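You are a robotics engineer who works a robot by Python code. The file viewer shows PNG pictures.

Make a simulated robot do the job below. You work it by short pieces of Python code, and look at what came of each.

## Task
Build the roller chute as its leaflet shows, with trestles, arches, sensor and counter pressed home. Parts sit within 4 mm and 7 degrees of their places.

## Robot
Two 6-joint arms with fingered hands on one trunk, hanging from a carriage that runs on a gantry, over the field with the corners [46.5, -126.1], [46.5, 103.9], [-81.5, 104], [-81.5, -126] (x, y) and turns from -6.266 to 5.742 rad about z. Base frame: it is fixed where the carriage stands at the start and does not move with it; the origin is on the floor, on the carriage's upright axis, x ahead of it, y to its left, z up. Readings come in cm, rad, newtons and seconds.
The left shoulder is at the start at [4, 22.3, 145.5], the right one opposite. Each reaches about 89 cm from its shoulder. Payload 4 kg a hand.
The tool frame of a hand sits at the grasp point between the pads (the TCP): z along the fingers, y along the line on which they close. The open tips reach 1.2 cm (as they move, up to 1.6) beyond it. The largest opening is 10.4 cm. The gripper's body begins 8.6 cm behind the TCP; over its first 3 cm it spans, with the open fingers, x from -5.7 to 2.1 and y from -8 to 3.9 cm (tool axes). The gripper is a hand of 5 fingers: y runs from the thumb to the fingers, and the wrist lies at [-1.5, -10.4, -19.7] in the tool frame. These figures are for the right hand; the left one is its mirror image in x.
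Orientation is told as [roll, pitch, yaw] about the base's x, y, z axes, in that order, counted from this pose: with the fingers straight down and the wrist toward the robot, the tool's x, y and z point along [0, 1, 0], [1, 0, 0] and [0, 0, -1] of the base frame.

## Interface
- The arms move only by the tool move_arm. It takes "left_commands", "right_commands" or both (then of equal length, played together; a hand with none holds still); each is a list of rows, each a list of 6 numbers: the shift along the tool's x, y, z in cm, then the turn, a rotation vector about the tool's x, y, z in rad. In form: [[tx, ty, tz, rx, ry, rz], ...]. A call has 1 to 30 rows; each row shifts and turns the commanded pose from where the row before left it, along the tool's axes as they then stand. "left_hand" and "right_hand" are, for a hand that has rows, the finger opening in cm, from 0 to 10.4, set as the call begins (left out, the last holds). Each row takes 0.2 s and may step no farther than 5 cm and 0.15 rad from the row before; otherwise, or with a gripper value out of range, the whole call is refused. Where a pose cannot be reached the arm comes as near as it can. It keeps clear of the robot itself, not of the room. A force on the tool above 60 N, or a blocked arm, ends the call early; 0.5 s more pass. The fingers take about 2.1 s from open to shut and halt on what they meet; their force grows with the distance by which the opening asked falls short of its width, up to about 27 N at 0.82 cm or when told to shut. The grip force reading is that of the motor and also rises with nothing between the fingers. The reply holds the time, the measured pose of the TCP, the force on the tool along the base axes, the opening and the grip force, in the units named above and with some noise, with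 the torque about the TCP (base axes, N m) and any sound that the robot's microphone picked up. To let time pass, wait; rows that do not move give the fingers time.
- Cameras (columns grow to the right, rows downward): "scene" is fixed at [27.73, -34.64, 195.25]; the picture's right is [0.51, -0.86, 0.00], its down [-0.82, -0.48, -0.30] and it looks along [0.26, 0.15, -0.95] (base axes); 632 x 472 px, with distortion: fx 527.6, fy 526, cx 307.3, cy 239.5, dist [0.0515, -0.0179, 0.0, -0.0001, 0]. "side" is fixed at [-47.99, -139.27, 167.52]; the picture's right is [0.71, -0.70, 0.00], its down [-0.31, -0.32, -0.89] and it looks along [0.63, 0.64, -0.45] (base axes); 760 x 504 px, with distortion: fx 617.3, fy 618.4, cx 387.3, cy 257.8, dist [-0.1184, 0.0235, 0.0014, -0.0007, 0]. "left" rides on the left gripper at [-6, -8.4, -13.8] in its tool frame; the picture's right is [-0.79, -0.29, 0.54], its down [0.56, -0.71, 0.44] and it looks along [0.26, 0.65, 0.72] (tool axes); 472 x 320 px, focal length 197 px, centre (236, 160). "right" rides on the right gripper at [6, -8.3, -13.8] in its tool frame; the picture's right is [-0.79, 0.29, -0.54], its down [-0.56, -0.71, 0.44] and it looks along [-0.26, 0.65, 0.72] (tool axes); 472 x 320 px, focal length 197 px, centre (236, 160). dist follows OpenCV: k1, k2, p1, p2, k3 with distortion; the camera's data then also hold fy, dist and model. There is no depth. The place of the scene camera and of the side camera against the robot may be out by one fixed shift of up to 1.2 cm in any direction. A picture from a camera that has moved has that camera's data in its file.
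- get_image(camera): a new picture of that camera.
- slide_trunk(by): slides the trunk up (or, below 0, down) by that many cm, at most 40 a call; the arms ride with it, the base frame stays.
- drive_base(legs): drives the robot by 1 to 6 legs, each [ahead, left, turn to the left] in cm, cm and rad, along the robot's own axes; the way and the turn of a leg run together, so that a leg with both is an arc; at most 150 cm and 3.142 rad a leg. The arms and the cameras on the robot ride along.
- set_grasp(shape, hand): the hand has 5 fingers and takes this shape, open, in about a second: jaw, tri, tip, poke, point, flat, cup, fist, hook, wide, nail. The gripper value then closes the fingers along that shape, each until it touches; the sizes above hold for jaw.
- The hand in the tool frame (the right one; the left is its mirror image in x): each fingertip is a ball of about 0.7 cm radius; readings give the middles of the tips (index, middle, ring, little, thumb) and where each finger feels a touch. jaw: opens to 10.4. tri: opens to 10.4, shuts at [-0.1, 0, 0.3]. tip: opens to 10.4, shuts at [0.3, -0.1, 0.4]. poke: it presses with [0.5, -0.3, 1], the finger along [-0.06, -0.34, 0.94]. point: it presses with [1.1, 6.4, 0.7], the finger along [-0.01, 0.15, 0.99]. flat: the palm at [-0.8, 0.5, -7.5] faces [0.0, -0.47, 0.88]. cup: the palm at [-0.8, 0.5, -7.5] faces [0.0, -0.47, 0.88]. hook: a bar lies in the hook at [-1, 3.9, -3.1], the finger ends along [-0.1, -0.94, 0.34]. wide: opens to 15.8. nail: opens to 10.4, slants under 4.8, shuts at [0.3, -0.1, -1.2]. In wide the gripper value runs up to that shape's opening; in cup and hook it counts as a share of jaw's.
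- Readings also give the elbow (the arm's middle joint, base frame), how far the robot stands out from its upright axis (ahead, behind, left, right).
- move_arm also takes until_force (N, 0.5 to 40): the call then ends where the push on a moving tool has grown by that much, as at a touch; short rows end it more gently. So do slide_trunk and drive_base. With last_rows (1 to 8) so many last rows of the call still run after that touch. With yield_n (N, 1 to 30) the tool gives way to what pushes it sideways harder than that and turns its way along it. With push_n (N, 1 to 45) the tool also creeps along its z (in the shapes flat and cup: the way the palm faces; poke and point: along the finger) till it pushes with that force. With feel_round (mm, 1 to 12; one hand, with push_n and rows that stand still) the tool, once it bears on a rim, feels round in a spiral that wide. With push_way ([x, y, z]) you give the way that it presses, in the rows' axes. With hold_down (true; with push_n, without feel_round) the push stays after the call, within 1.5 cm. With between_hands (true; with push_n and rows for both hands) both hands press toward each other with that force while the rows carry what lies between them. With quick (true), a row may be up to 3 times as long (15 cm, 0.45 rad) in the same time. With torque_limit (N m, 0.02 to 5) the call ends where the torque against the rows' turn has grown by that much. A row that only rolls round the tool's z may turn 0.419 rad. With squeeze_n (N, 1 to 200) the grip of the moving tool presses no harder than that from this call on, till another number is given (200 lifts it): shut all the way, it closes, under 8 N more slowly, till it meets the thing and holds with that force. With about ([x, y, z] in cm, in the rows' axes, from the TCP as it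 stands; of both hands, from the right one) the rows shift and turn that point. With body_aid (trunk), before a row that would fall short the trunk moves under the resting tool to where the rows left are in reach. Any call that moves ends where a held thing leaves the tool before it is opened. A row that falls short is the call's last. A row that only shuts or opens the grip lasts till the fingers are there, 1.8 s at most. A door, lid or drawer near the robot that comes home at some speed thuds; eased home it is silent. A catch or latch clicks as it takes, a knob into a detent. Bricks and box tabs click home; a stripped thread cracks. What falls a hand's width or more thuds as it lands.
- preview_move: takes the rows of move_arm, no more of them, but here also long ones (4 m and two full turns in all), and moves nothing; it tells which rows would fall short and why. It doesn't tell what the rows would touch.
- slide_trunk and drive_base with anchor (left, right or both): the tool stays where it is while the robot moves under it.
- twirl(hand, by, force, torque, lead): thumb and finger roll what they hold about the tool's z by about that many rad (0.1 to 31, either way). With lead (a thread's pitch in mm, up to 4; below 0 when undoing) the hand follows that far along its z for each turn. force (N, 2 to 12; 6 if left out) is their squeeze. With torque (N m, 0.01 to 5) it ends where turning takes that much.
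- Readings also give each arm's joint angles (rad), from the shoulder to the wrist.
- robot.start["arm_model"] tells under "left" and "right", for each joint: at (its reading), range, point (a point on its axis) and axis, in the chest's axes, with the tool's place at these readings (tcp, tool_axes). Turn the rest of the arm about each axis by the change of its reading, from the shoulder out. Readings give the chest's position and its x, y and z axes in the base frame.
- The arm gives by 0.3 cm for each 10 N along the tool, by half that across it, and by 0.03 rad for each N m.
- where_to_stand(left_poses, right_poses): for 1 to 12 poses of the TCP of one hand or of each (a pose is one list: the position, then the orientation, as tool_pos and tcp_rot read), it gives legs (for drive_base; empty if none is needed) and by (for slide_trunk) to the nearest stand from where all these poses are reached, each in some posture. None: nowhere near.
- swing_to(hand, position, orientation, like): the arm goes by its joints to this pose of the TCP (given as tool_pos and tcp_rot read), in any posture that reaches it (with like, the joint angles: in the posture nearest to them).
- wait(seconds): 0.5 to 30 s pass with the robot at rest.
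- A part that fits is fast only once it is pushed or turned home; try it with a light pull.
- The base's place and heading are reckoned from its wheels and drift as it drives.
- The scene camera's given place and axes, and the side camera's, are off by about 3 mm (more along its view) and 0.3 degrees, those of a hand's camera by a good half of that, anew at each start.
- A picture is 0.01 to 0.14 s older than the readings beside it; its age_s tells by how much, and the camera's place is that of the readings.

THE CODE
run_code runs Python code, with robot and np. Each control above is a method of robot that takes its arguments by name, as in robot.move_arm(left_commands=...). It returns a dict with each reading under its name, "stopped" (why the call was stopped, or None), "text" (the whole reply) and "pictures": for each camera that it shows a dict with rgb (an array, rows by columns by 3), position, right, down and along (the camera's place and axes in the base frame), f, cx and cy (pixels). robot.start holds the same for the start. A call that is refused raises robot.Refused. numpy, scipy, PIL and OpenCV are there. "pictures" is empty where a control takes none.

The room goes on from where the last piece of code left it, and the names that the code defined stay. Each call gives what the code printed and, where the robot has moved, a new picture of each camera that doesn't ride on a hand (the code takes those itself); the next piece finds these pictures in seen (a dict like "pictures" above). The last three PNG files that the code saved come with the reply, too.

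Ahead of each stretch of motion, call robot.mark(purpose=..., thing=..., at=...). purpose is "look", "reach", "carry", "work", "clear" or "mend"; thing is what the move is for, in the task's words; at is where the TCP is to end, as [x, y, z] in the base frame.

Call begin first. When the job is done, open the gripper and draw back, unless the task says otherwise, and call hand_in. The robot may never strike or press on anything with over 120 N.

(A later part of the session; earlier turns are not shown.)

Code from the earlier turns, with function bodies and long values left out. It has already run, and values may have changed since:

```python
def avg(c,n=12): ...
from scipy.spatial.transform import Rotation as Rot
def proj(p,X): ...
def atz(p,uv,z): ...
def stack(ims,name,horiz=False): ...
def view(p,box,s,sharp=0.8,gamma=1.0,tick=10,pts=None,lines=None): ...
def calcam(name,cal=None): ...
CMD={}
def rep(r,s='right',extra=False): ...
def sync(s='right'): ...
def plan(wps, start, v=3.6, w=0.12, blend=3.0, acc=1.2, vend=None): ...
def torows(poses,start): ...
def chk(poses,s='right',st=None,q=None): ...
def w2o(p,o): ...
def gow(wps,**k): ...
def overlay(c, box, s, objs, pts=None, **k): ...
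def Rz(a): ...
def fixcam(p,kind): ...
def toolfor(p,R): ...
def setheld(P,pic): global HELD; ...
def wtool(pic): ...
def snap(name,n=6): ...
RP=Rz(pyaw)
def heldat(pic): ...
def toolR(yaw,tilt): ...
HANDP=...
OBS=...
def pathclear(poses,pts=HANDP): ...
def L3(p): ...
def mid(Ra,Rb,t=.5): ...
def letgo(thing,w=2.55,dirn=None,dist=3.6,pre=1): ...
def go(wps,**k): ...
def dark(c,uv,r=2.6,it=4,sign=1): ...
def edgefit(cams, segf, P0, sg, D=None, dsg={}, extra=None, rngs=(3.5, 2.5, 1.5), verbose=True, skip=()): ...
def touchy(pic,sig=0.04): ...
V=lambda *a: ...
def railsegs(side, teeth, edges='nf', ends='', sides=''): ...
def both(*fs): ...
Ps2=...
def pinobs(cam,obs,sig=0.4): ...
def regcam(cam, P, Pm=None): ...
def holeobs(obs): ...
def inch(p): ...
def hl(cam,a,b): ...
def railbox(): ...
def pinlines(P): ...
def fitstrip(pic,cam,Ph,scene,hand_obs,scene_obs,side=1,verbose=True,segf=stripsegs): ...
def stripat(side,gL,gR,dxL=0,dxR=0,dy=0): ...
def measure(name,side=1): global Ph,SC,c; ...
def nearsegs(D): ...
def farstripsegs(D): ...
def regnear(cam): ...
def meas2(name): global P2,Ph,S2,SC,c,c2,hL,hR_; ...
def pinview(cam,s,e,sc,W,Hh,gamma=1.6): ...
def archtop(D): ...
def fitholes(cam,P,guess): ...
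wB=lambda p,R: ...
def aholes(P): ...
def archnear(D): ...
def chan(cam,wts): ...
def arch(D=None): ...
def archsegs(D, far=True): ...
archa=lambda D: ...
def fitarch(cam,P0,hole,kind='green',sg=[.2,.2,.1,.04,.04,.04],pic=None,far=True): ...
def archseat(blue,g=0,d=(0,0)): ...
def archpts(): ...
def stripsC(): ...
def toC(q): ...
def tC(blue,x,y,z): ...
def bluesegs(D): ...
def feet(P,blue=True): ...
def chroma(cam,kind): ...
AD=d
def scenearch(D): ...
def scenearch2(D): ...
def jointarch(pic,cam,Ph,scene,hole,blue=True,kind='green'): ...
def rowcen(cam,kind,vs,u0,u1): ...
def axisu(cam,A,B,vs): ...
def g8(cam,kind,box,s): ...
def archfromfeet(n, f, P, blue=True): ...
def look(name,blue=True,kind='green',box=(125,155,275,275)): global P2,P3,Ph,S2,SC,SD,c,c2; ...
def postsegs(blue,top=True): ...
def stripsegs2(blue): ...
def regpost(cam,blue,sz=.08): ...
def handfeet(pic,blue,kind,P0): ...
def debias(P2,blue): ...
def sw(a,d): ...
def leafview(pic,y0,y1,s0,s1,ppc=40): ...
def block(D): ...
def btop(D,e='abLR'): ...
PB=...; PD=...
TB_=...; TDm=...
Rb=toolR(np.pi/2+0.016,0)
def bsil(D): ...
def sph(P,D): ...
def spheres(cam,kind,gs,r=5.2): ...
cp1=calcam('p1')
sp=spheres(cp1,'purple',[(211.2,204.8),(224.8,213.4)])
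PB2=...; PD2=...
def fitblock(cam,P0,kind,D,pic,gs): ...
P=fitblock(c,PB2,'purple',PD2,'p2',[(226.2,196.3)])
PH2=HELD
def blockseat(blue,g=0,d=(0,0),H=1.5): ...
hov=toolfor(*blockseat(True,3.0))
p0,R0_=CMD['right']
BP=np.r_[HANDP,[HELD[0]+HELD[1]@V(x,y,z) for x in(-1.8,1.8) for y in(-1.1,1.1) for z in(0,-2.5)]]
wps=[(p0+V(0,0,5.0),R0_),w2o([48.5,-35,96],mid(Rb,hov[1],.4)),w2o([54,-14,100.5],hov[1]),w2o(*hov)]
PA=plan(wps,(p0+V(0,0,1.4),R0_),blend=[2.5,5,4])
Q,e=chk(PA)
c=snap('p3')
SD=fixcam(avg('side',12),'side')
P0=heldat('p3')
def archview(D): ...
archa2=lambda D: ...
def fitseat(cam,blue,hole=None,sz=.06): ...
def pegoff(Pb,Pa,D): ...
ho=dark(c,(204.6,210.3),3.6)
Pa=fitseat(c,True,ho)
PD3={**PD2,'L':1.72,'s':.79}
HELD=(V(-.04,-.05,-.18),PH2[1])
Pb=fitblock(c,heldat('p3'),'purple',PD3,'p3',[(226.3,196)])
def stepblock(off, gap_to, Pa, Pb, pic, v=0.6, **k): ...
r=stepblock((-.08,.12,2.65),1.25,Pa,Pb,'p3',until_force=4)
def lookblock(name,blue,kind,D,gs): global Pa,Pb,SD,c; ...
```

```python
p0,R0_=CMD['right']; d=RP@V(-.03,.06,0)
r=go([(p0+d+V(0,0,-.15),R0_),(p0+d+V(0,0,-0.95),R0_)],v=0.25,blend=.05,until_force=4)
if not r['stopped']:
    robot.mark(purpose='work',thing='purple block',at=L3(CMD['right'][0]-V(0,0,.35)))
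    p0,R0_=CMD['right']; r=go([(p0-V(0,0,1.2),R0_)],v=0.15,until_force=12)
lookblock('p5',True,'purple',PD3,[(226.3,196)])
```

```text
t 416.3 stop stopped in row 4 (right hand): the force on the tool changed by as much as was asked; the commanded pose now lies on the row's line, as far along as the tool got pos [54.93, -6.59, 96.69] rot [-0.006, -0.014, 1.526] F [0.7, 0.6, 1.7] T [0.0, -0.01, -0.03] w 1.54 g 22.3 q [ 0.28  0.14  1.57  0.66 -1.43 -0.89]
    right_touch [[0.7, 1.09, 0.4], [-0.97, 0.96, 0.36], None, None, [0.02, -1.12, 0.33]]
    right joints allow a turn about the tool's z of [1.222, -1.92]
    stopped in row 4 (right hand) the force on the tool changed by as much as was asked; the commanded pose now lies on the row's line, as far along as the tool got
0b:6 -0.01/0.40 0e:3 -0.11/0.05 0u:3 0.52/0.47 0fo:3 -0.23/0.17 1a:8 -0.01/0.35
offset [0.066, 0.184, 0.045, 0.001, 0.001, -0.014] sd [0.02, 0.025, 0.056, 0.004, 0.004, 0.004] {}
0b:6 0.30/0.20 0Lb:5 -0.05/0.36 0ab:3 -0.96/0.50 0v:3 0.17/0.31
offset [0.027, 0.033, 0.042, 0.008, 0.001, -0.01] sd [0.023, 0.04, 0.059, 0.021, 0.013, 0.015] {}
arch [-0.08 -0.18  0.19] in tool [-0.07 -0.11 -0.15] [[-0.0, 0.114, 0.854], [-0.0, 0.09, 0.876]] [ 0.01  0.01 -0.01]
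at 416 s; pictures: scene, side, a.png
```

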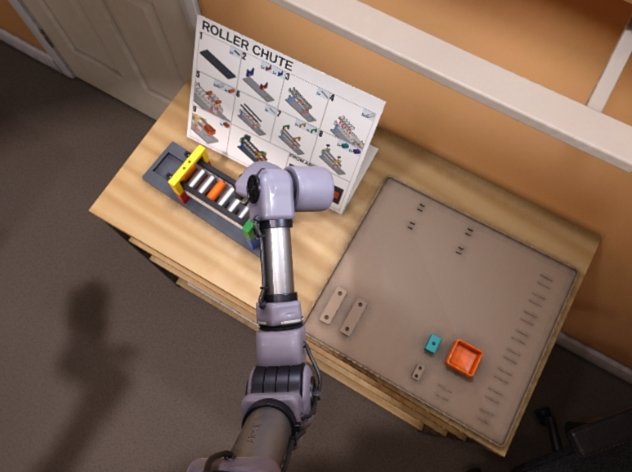

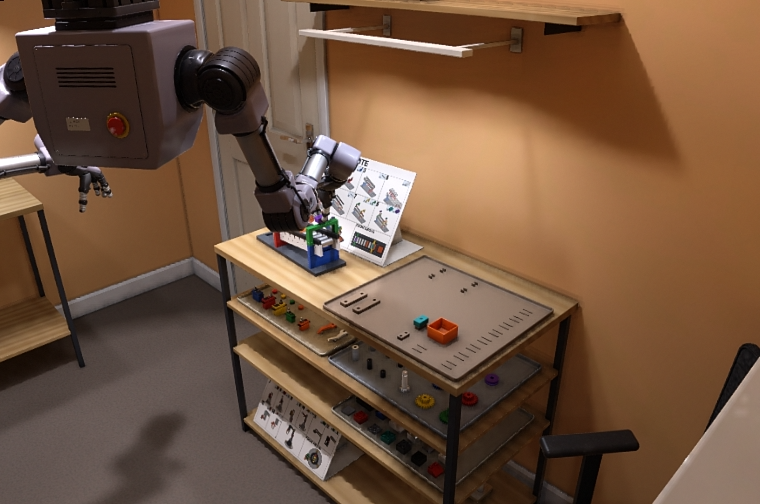

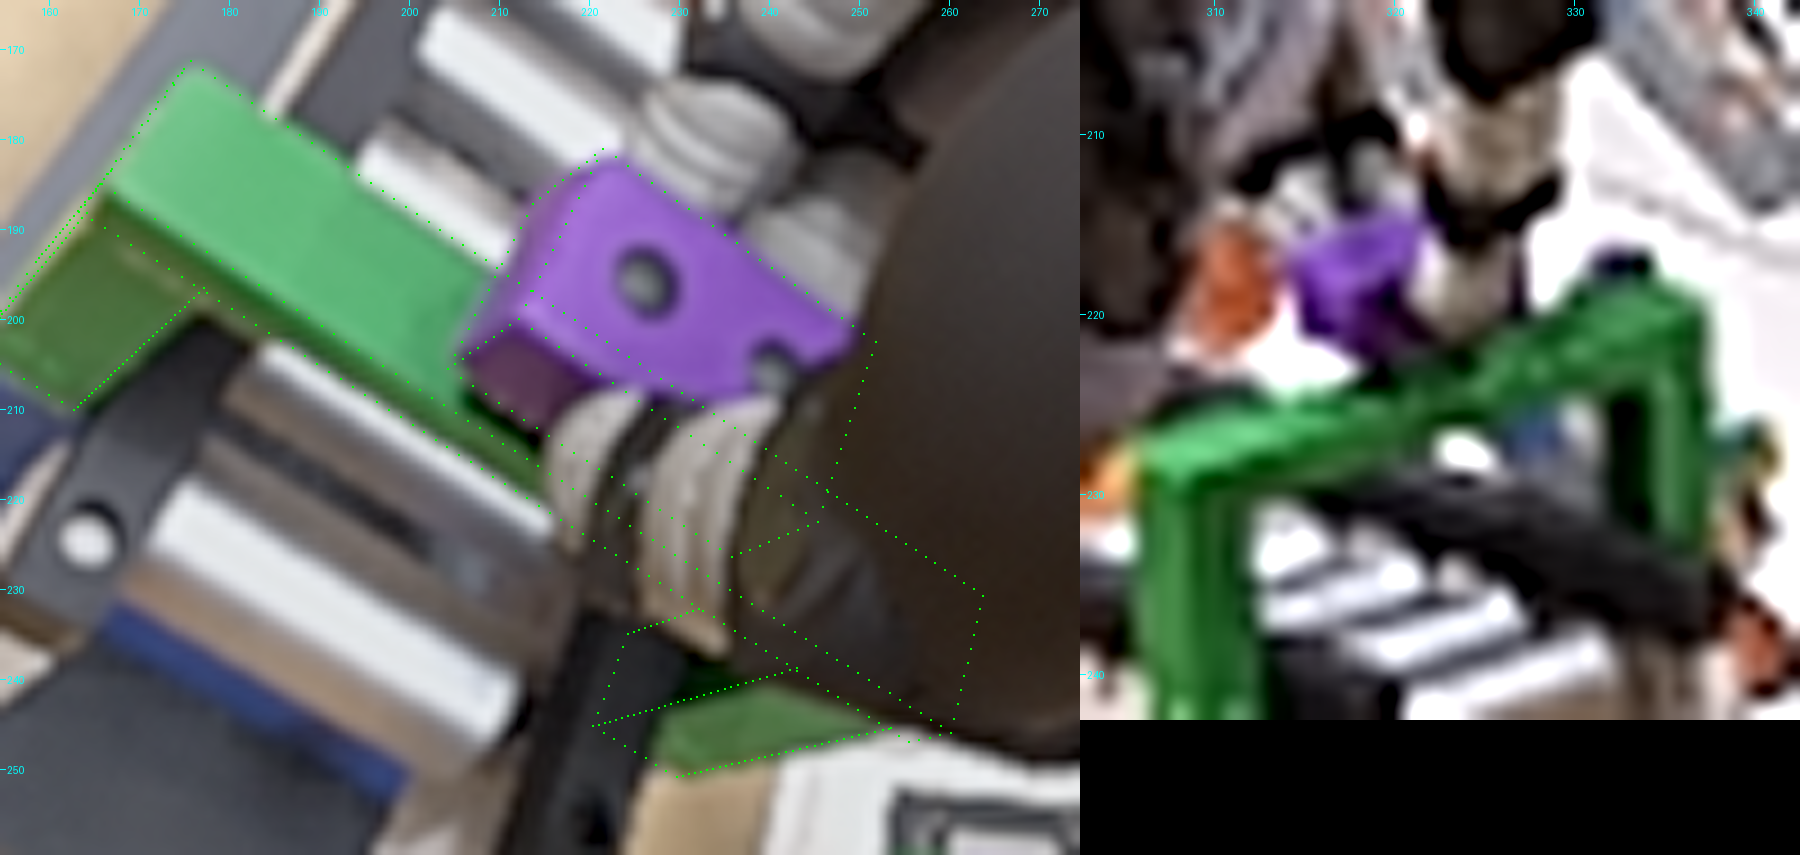

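```python
p0,R0_=CMD['right']
poses=[(p0+RP@V(0,-y,0),R0_) for y in(.04,.08,.12,.15,.15,.15)]
r=robot.move_arm(right_commands=torows(poses,CMD['right']),push_n=2.5); rep(r); sync()
lookblock('p6',True,'purple',PD3,[(226.3,196)])
```

```text
t 417.6 stop None pos [54.99, -6.79, 96.82] rot [-0.006, -0.014, 1.526] F [3.2, 1.5, 2.3] T [0.03, -0.05, -0.02] w 1.51 g 22.3 q [ 0.28  0.15  1.57  0.66 -1.43 -0.89]
    right_mean force [1.19, 0.62, 1.27]
    right_touch [[0.61, 1.11, 0.45], [-1.05, 1.0, 0.41], None, None, [0.0, -1.06, 0.28]]
    right joints allow a turn about the tool's z of [1.222, -1.92]
0b:6 0.07/0.40 0e:3 -0.07/0.04 0u:2 0.35/0.25 0fo:3 -0.14/0.96 1a:7 -0.08/0.07
offset [0.002, 0.159, 0.035, 0.001, 0.001, -0.014] sd [0.02, 0.027, 0.056, 0.004, 0.004, 0.005] {}
0b:6 0.25/0.16 0Lb:5 -0.00/0.52 0ab:3 -0.46/0.23 0v:3 0.19/0.15
offset [0.014, 0.007, 0.015, 0.001, 0.003, -0.011] sd [0.022, 0.04, 0.058, 0.021, 0.013, 0.015] {}
arch [-0.01 -0.16  0.19] in tool [-0.09 -0.09 -0.12] [[0.012, -0.05, 0.894], [0.012, -0.076, 0.925]] [ 0.    0.02 -0.01]
at 418 s; pictures: scene, side, a.png
```

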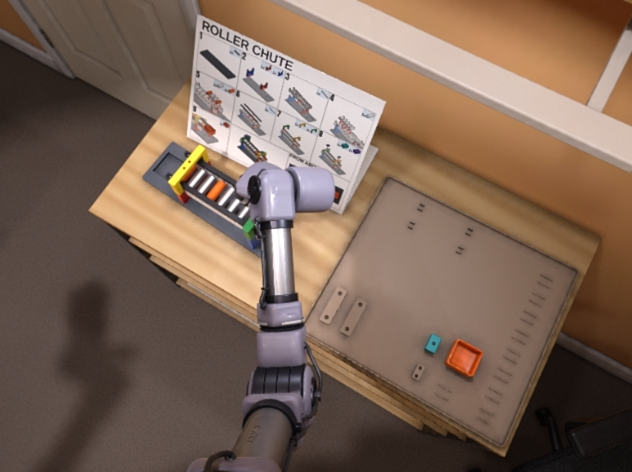

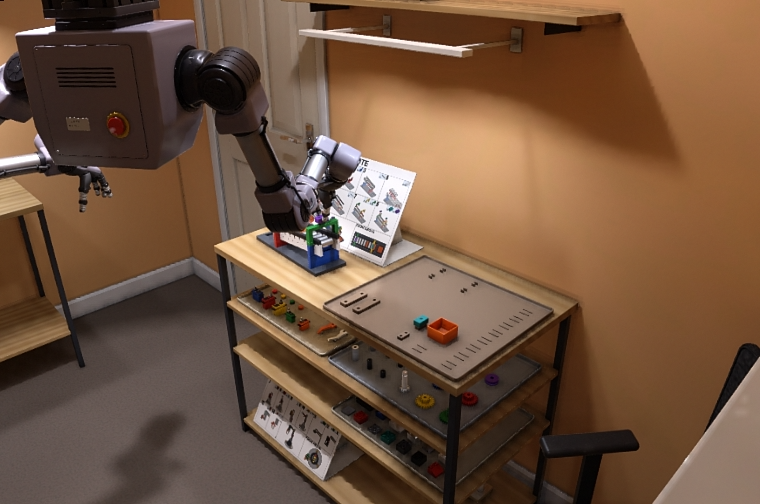

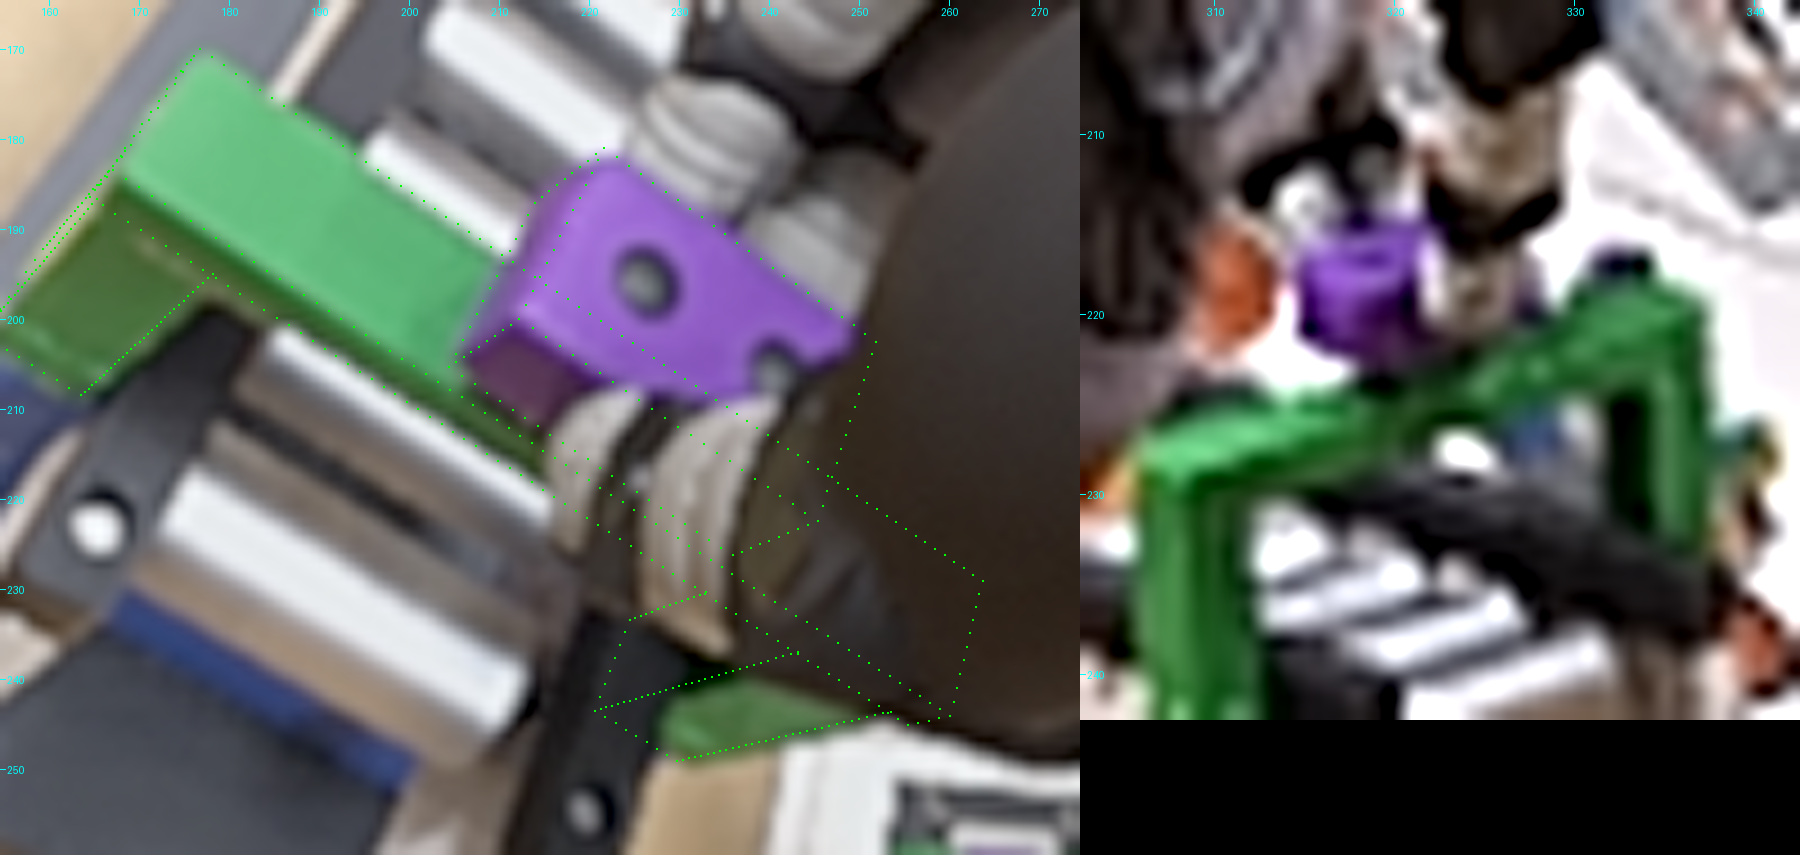

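```python
p0,R0_=CMD['right']
poses=[(p0+RP@V(.11,.06,0)*k,R0_) for k in(.35,.7,1,1,1,1,1)]
r=robot.move_arm(right_commands=torows(poses,CMD['right']),push_n=2.5); rep(r); sync()
lookblock('p7',True,'purple',PD3,[(226.3,196)])
```

```text
t 419.2 stop None pos [55.01, -6.67, 96.63] rot [-0.006, -0.014, 1.526] F [-0.6, -0.1, 2.7] T [0.01, -0.01, -0.03] w 1.55 g 21.9 q [ 0.28  0.15  1.57  0.66 -1.43 -0.89]
    right_mean force [-0.04, 0.43, 2.81]
    right_touch [[0.69, 1.08, 0.42], [-1.06, 0.98, 0.35], None, None, [0.07, -1.15, 0.32]]
    right joints allow a turn about the tool's z of [1.222, -1.92]
0b:6 -0.03/0.40 0e:3 -0.11/0.04 0u:3 0.74/0.57 0fo:2 -0.33/0.00 1a:7 -0.08/0.07
offset [0.101, 0.122, 0.042, 0.001, 0.001, -0.014] sd [0.02, 0.027, 0.056, 0.004, 0.004, 0.005] {}
0b:6 0.21/0.20 0Lb:5 0.02/0.39 0ab:3 -0.40/0.18 0v:3 0.09/0.25
offset [0.029, 0.017, 0.033, 0.001, 0.001, -0.01] sd [0.022, 0.039, 0.056, 0.021, 0.013, 0.014] {}
arch [-0.11 -0.11  0.19] in tool [-0.07 -0.1  -0.14] [[0.037, 0.018, 0.76], [0.037, -0.003, 0.782]] [ 0.    0.01 -0.01]
at 419 s; pictures: scene, side, a.png
```

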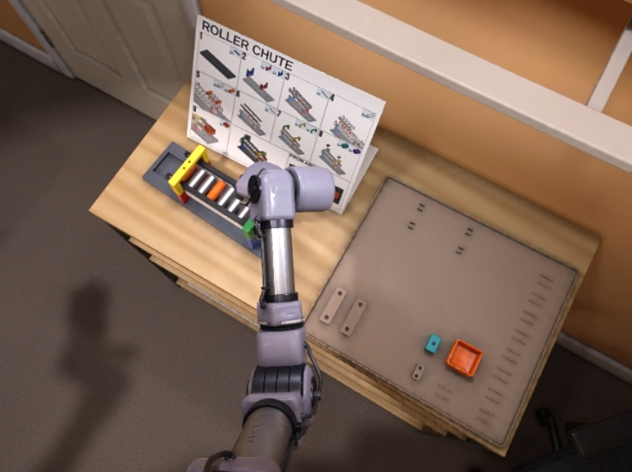

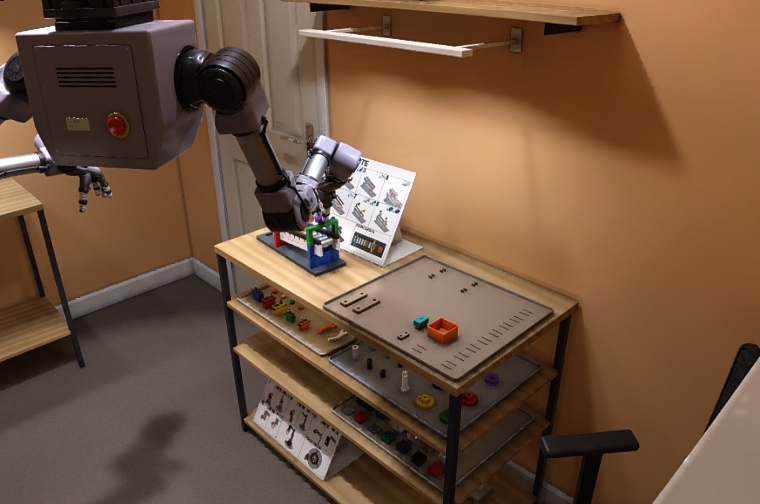

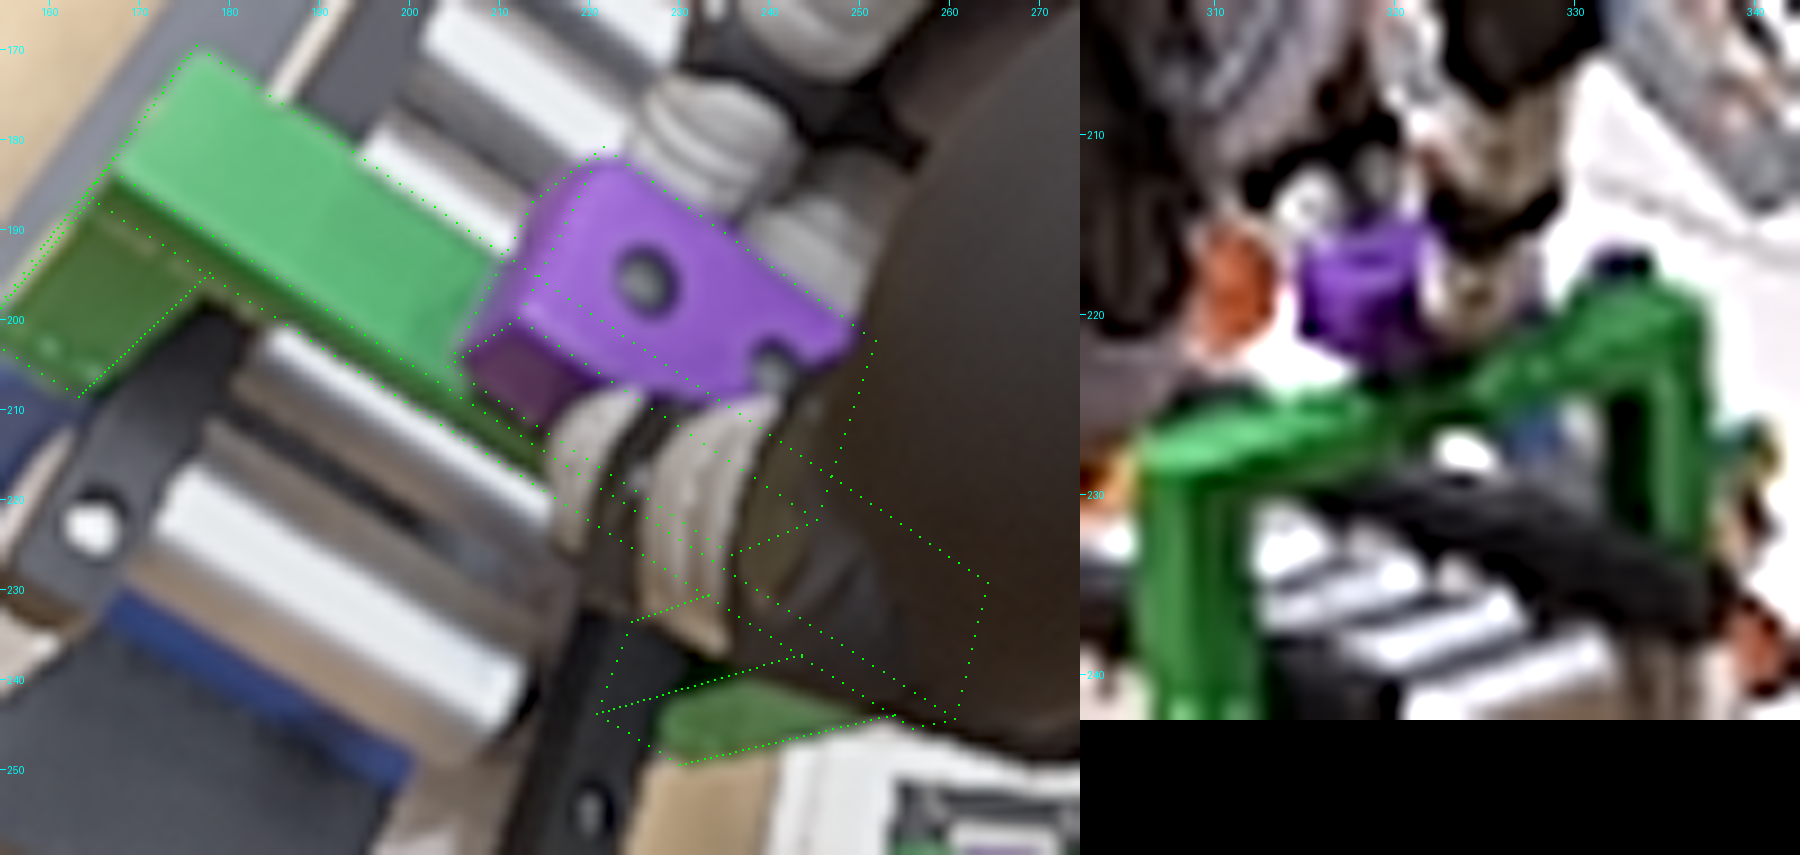

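```python
SD=fixcam(avg('side',24),'side'); A0=archseat(True); A0=(A0[0]+V(0,0,.15),A0[1])
PDs={**PD3,'L':1.75,'W':1.06}
im=overlay(SD,(303,206,343,238),26,[(block(PDs),A0[0]+V(0,0,1.5+.8),A0[1]),(arch(),*A0)],gamma=1.0)
# the same block in its holder, for comparison
im2=overlay(fixcam(avg('side',12),'side'),(408,306,436,334),26,[(block(PDs),*TB_)],gamma=1.0)
stack([im,im2],'a.png',True)
SC=fixcam(avg('scene',12),'scene')
view(SC,(405,358,430,386),26,gamma=.8).save('b.png')
```

```text
at 419 s; pictures: a.png, b.png
```

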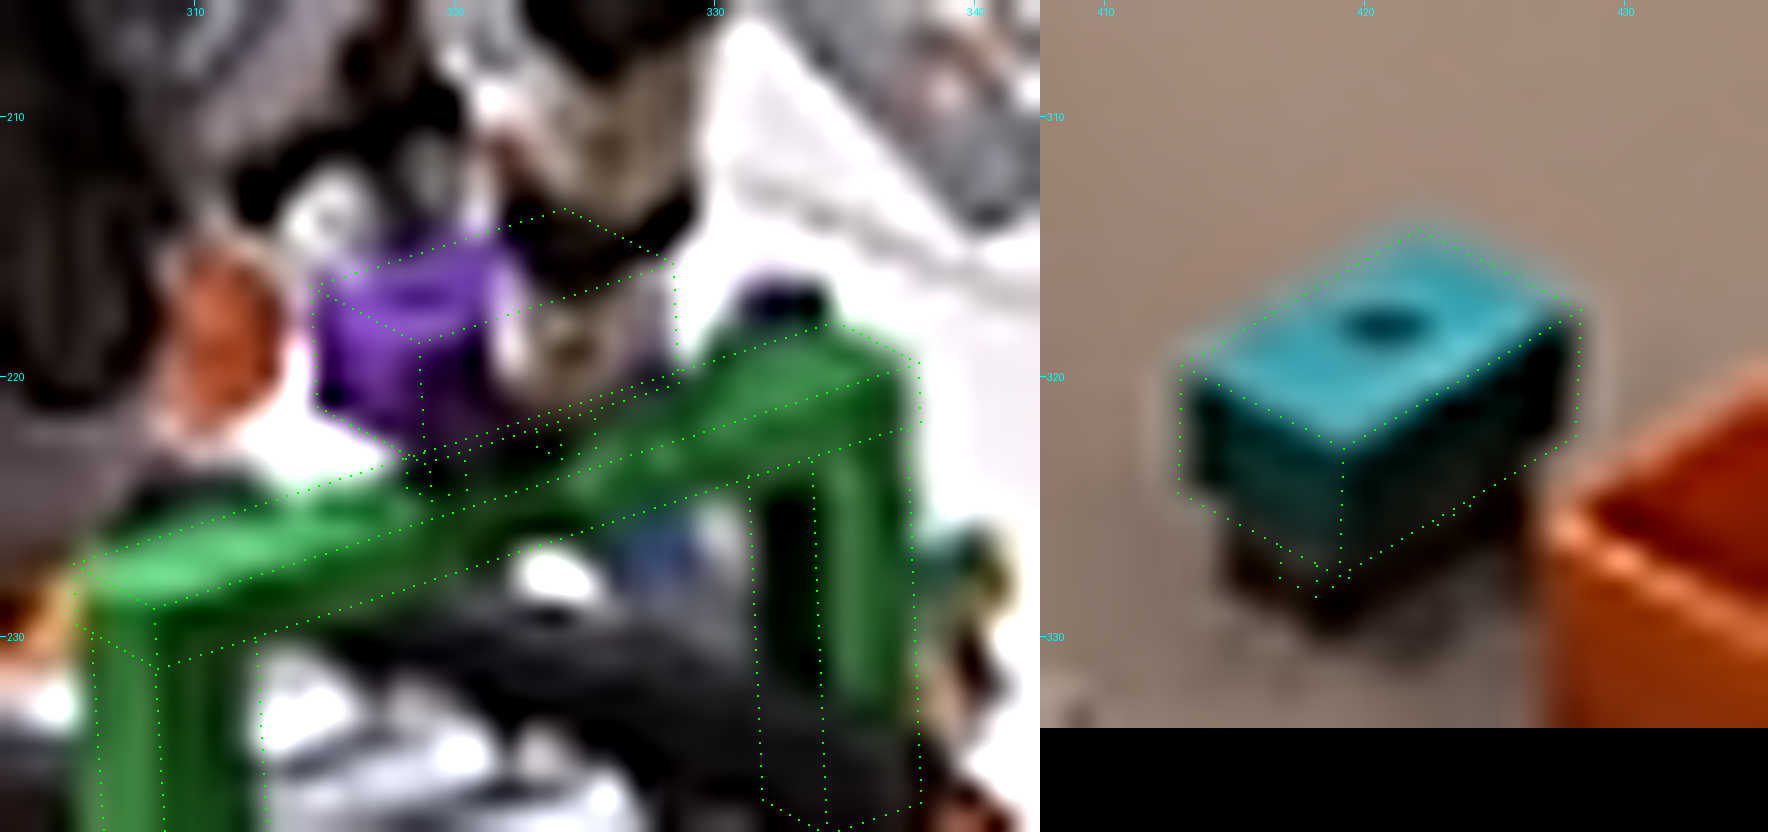

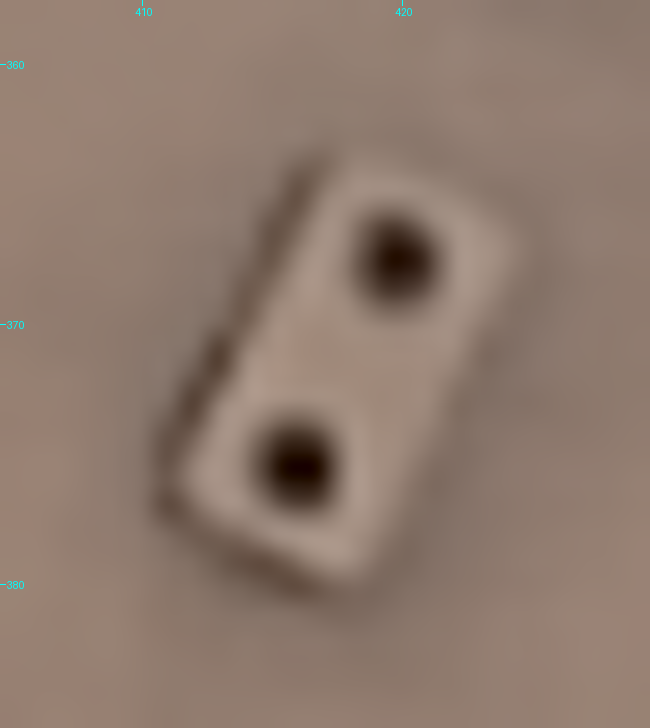

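```python
print([atz(SC,dark(SC,g,2.6),81.45).ravel() for g in[(416,375.5),(419.7,367.5)]])
robot.mark(purpose='work',thing='purple block',at=L3(CMD['right'][0]-V(0,0,.8)))
r=robot.move_arm(right_commands=[[0]*6]*2,push_n=12,feel_round=2.5); rep(r); sync(); print(r['text'][-500:])
lookblock('p8',True,'purple',PD3,[(226.3,196)])
```

```text
[array([ 43.82, -50.44,  81.45]), array([ 45.66, -50.41,  81.45])]
t 421.4 stop stopped in row 2 (right hand): it sank and bears again, or is held from two sides; the commanded pose is now the measured one pos [55.04, -6.82, 96.04] rot [-0.002, -0.014, 1.528] F [1.1, 0.8, 2.7] T [0.04, -0.01, 0.02] w 1.5 g 22.5 q [ 0.28  0.14  1.55  0.66 -1.42 -0.9 ]
    right_mean force [-0.98, -0.63, 5.63]
    right_touch [[0.7, 1.02, 0.39], [-1.0, 1.0, 0.4], None, None, [-0.01, -1.13, 0.35]]
    right joints allow a turn about the tool's z of [1.222, -1.745]
    the right tool went since the first touch [0.01, 0.0, 0.0]
    heard snap
    stopped in row 2 (right hand) it sank and bears again, or is held from two sides; the commanded pose is now the measured one
allow a turn about the tool's z of: [1.222, -1.745]
the right tool went since the first touch: [0.01, 0.0, 0.0]
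trunk travel left (down, up): [-78.8, 1.2]
robot x, y, heading: [-2.0, -17.32, 0.602]
stands out: [59.4, 12.3, 58.0, 38.2]
chest position: [-2.25, -17.15, 145.67]
chest axes: [[0.8249, 0.5653, 0.0002], [-0.5653, 0.8249, -0.0001], [-0.0002, 0.0, 1.0]]
heard: snap
stopped in row 2 (right hand): it sank and bears again, or is held from two sides; the commanded pose is now the measured one
0b:6 0.05/0.46 0e:3 0.01/0.09 0fo:2 0.50/1.44 1a:8 -0.07/0.13
offset [0.054, 0.211, -0.007, -0.0, -0.001, -0.008] sd [0.019, 0.03, 0.054, 0.004, 0.004, 0.005] {}
0b:6 0.06/0.15 0Lb:5 -0.13/0.08 0ab:3 0.11/0.05 0v:3 0.22/0.21
offset [0.013, -0.011, -0.017, -0.023, -0.003, -0.016] sd [0.022, 0.038, 0.055, 0.021, 0.013, 0.014] {}
arch [-0.07 -0.21  0.14] in tool [-0.09 -0.07 -0.09] [[0.078, 0.063, 0.109], [0.077, 0.023, 0.125]] [-0.02  0.01 -0.02]
at 421 s; pictures: scene, side, a.png
```

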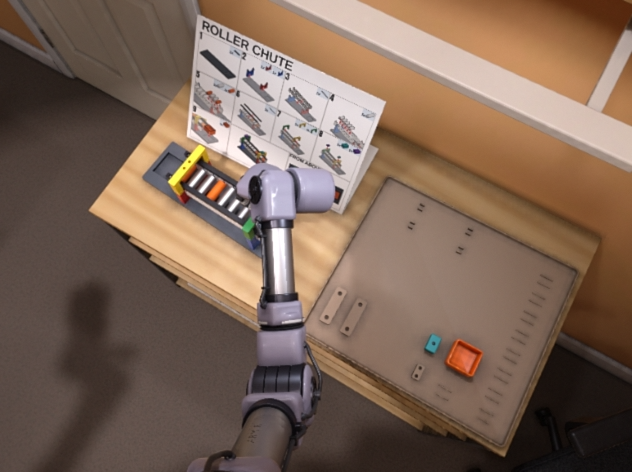

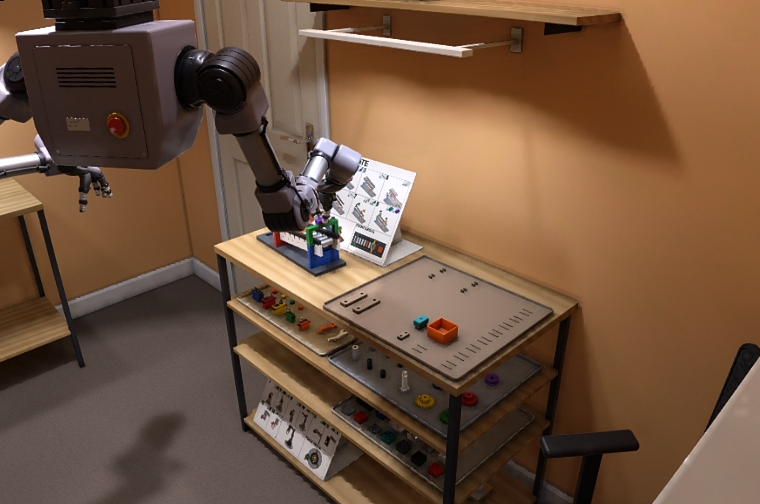

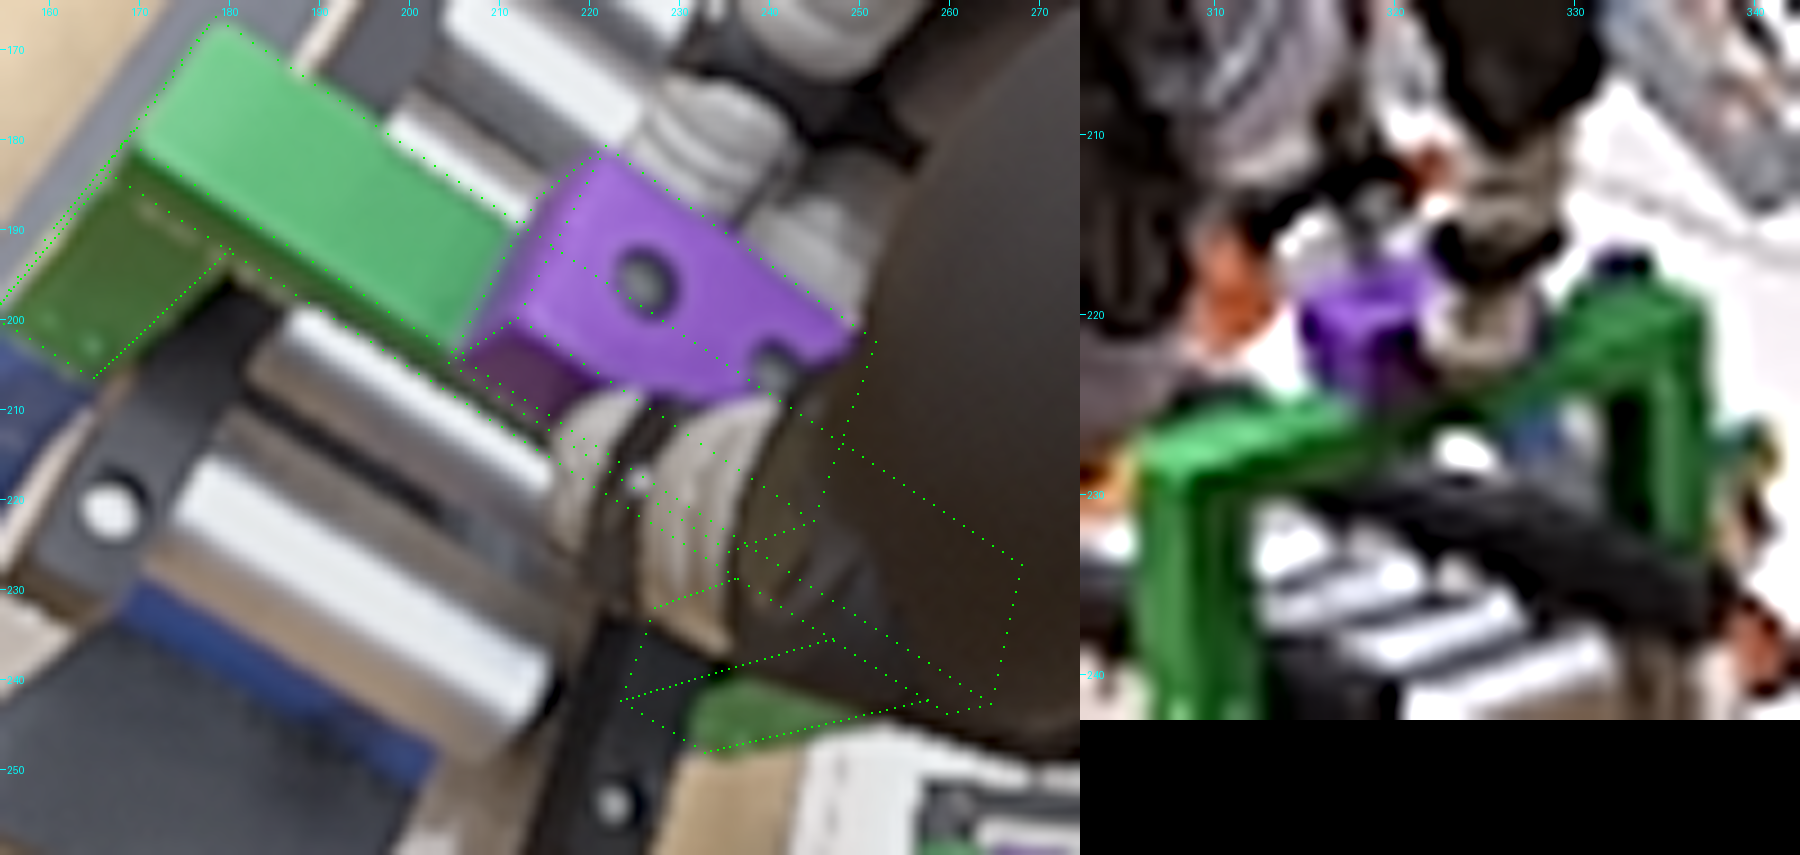

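```python
SC=fixcam(avg('scene',12),'scene'); SD=fixcam(avg('side',12),'side')
ND={'L':2.8,'H':2.9,'t':.35}
def binbox(D):
    L,H,t=D['L'],D['H'],D['t']; return [([-L,-L,-H],[L,-L+t,0]),([-L,L-t,-H],[L,L,0]),([-L,-L,-H],[-L+t,L,0]),([L-t,-L,-H],[L,L,0])]
def binsc(D):
    L,H=D['L'],D['H']; return [('x+',V(L,-L+.6,0),V(L,L-.6,0),6),('y-',V(-L+.6,-L,0),V(L-.6,-L,0),6),('x-b',V(-L,-L+.6,-H),V(-L,L-.6,-H),6),('y+b',V(-L+.6,L,-H),V(L-.6,L,-H),6)]
def binsd(D):
    L,H=D['L'],D['H']; return [('x+',V(L,-L+.6,0),V(L,L-.6,0),5),('y+',V(-L+2.6,L,0),V(L-.6,L,0),3),('x-b',V(-L,-L+.6,-H),V(-L,L-.6,-H),5),('y-b',V(-L+.6,-L,-H),V(L-.6,-L,-H),5)]
BN=(V(51.7,-57.3,83.3),Rz(0.02))
BN,ND=edgefit([(chroma(SC,'orange'),.4,binsc),(chroma(SD,'orange'),.6,binsd)],None,BN,[.4,.4,.1,.002,.002,.1],ND,{'L':.15,'H':.1},rngs=(3.5,2.5,1.5))
print(BN[0],np.arctan2(BN[1][1,0],BN[1][0,0]))
stack([overlay(SC,(420,326,490,384),14,[(binbox(ND),*BN),(block(TDm),*TB_)],gamma=.8),overlay(SD,(408,306,462,350),16,[(binbox(ND),*BN)],gamma=.8)],'a.png',True)
print(HANDP.shape, HANDP[(HANDP[:,1]<-1)&(HANDP[:,2]>-6)].round(1))
view(calcam('p2'),(200,240,340,320),8,gamma=.7).save('b.png')
```

```text
0x+:6 0.04/0.04 0y-:6 -0.05/0.05 0x-b:6 -0.08/0.06 0y+b:6 -0.03/0.05 1x+:5 -0.04/0.07 1y+:3 0.54/0.06 1x-b:5 0.20/0.10 1y-b:5 0.15/0.23
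offset [0.297, 0.2, 0.373, 0.0, -0.0, -0.002] sd [0.028, 0.023, 0.062, 0.002, 0.002, 0.011] {'L': 2.777, 'H': 2.896}
[ 51.99 -57.09  83.67] 0.01816350320368109
(14, 3) [[ 0. -5. -4.]]
at 421 s; pictures: a.png, b.png
```

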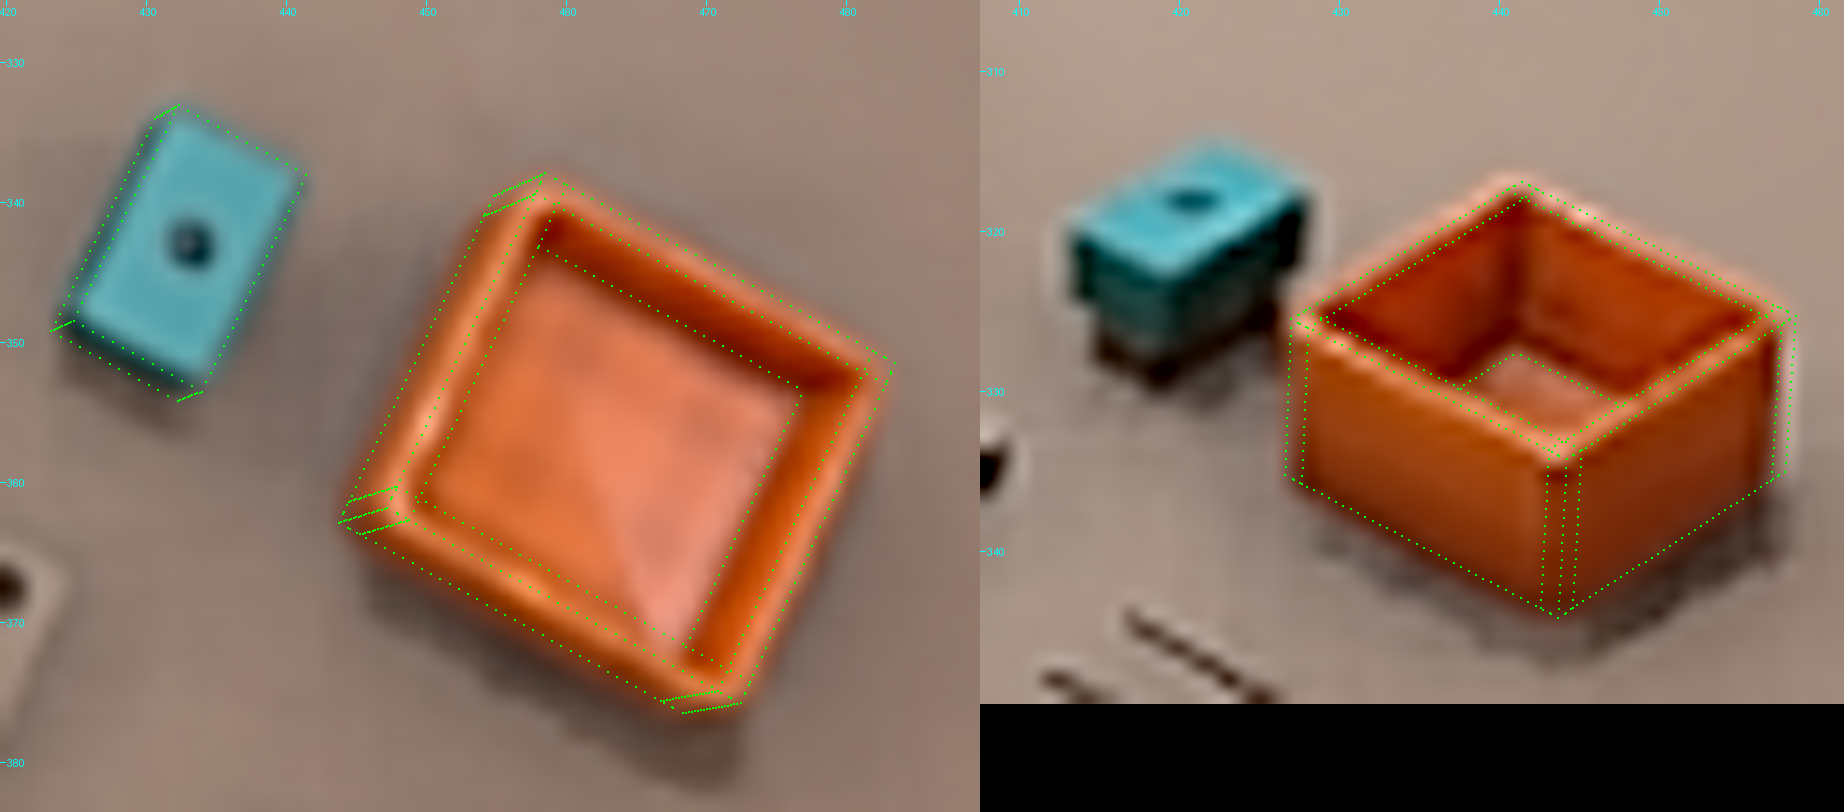

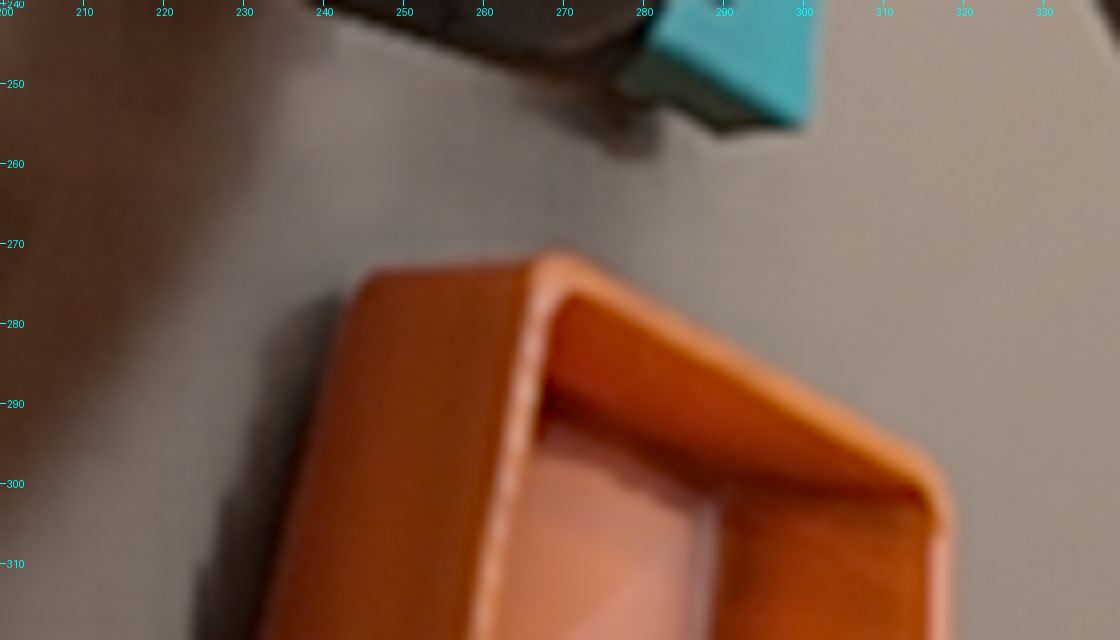

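```python
OBS['garch']=([49.6,-8.2,80],[60.7,-5.2,96.3]); OBS['bin']=([49.1,-60,80],[54.9,-54.2,83.7])
Rb=toolR(np.pi/2+0.018,0); bp=TB_[0]+V(0,0,-0.12)-Rb@V(-0.1,-0.3,0)
p0,R0_=CMD['right']; up=p0+V(0,0,3.4)
wps=[w2o([54.5,-14,100],mid(R0_,Rb,.3)),w2o([52.3,-38,93],Rb),w2o(bp+[0,1.5,5.9],Rb),w2o(bp+[0,0,2.9],Rb)]
PA=plan(wps,(up,R0_),blend=5); Q,e=chk(PA+[w2o(bp,Rb)]); print(len(PA),pathclear(PA),e,Q.min(0),Q.max(0),np.abs(np.diff(Q[:-1],axis=0)).max())
assert pathclear(PA)[0][0]>1.2 and e<.2
letgo('purple block',w=3.0,dirn=up-p0,dist=3.4,pre=2)
robot.mark(purpose='reach',thing='teal block',at=L3(w2o(bp,Rb)[0]))
r=go(wps,blend=5,hold=2,vend=0.6)
c=snap('t1'); SC=fixcam(avg('scene',10),'scene'); SD=fixcam(avg('side',12),'side')
overlay(c,(150,165,300,300),8,[(block(TDm),*TB_),(binbox(ND),*BN)],gamma=.7).save('a.png')
Bs=blockseat(True,.15)
stack([overlay(SD,(298,208,352,250),16,[(block(PDs),*Bs)],gamma=.9),overlay(regcam(SC,Ps2),(236,182,286,238),14,[(block(PDs),*Bs)],gamma=.8)],'b.png',True)
view(SD,(395,280,465,350),14,gamma=.7).save('c.png')
```

```text
15 ((1.6, 'teal'), np.float64(16.3)) 0.000721343819260126 [-0.4   0.19  0.94  0.7  -1.49 -1.87] [ 0.27  1.05  1.8   1.89 -0.92 -0.81] 0.1373861605818476
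t 423.8 stop None pos [54.95, -6.75, 99.36] rot [-0.003, -0.014, 1.528] F [-0.5, 0.0, -0.2] T [-0.05, 0.01, 0.01] w 3.15 g 0.0 q [ 0.29  0.15  1.64  0.67 -1.5  -0.84]
    right joints allow a turn about the tool's z of [1.222, -1.047]
t 427.5 stop None pos [50.84, -49.88, 85.62] rot [0.0, 0.004, 1.588] F [-0.1, 0.5, 0.0] T [0.03, 0.0, 0.0] w 3.15 g 0.0 q [-0.27  0.95  1.12  1.84 -1.07 -1.77]
    right_mean force [-0.28, -0.17, -0.09]
    right joints allow a turn about the tool's z of [0.698, -1.571]
   err mm [-1.6   0.46 -0.86] mrad [-1.89  0.72 -0.35]
at 428 s; pictures: scene, side, a.png, b.png, c.png
```

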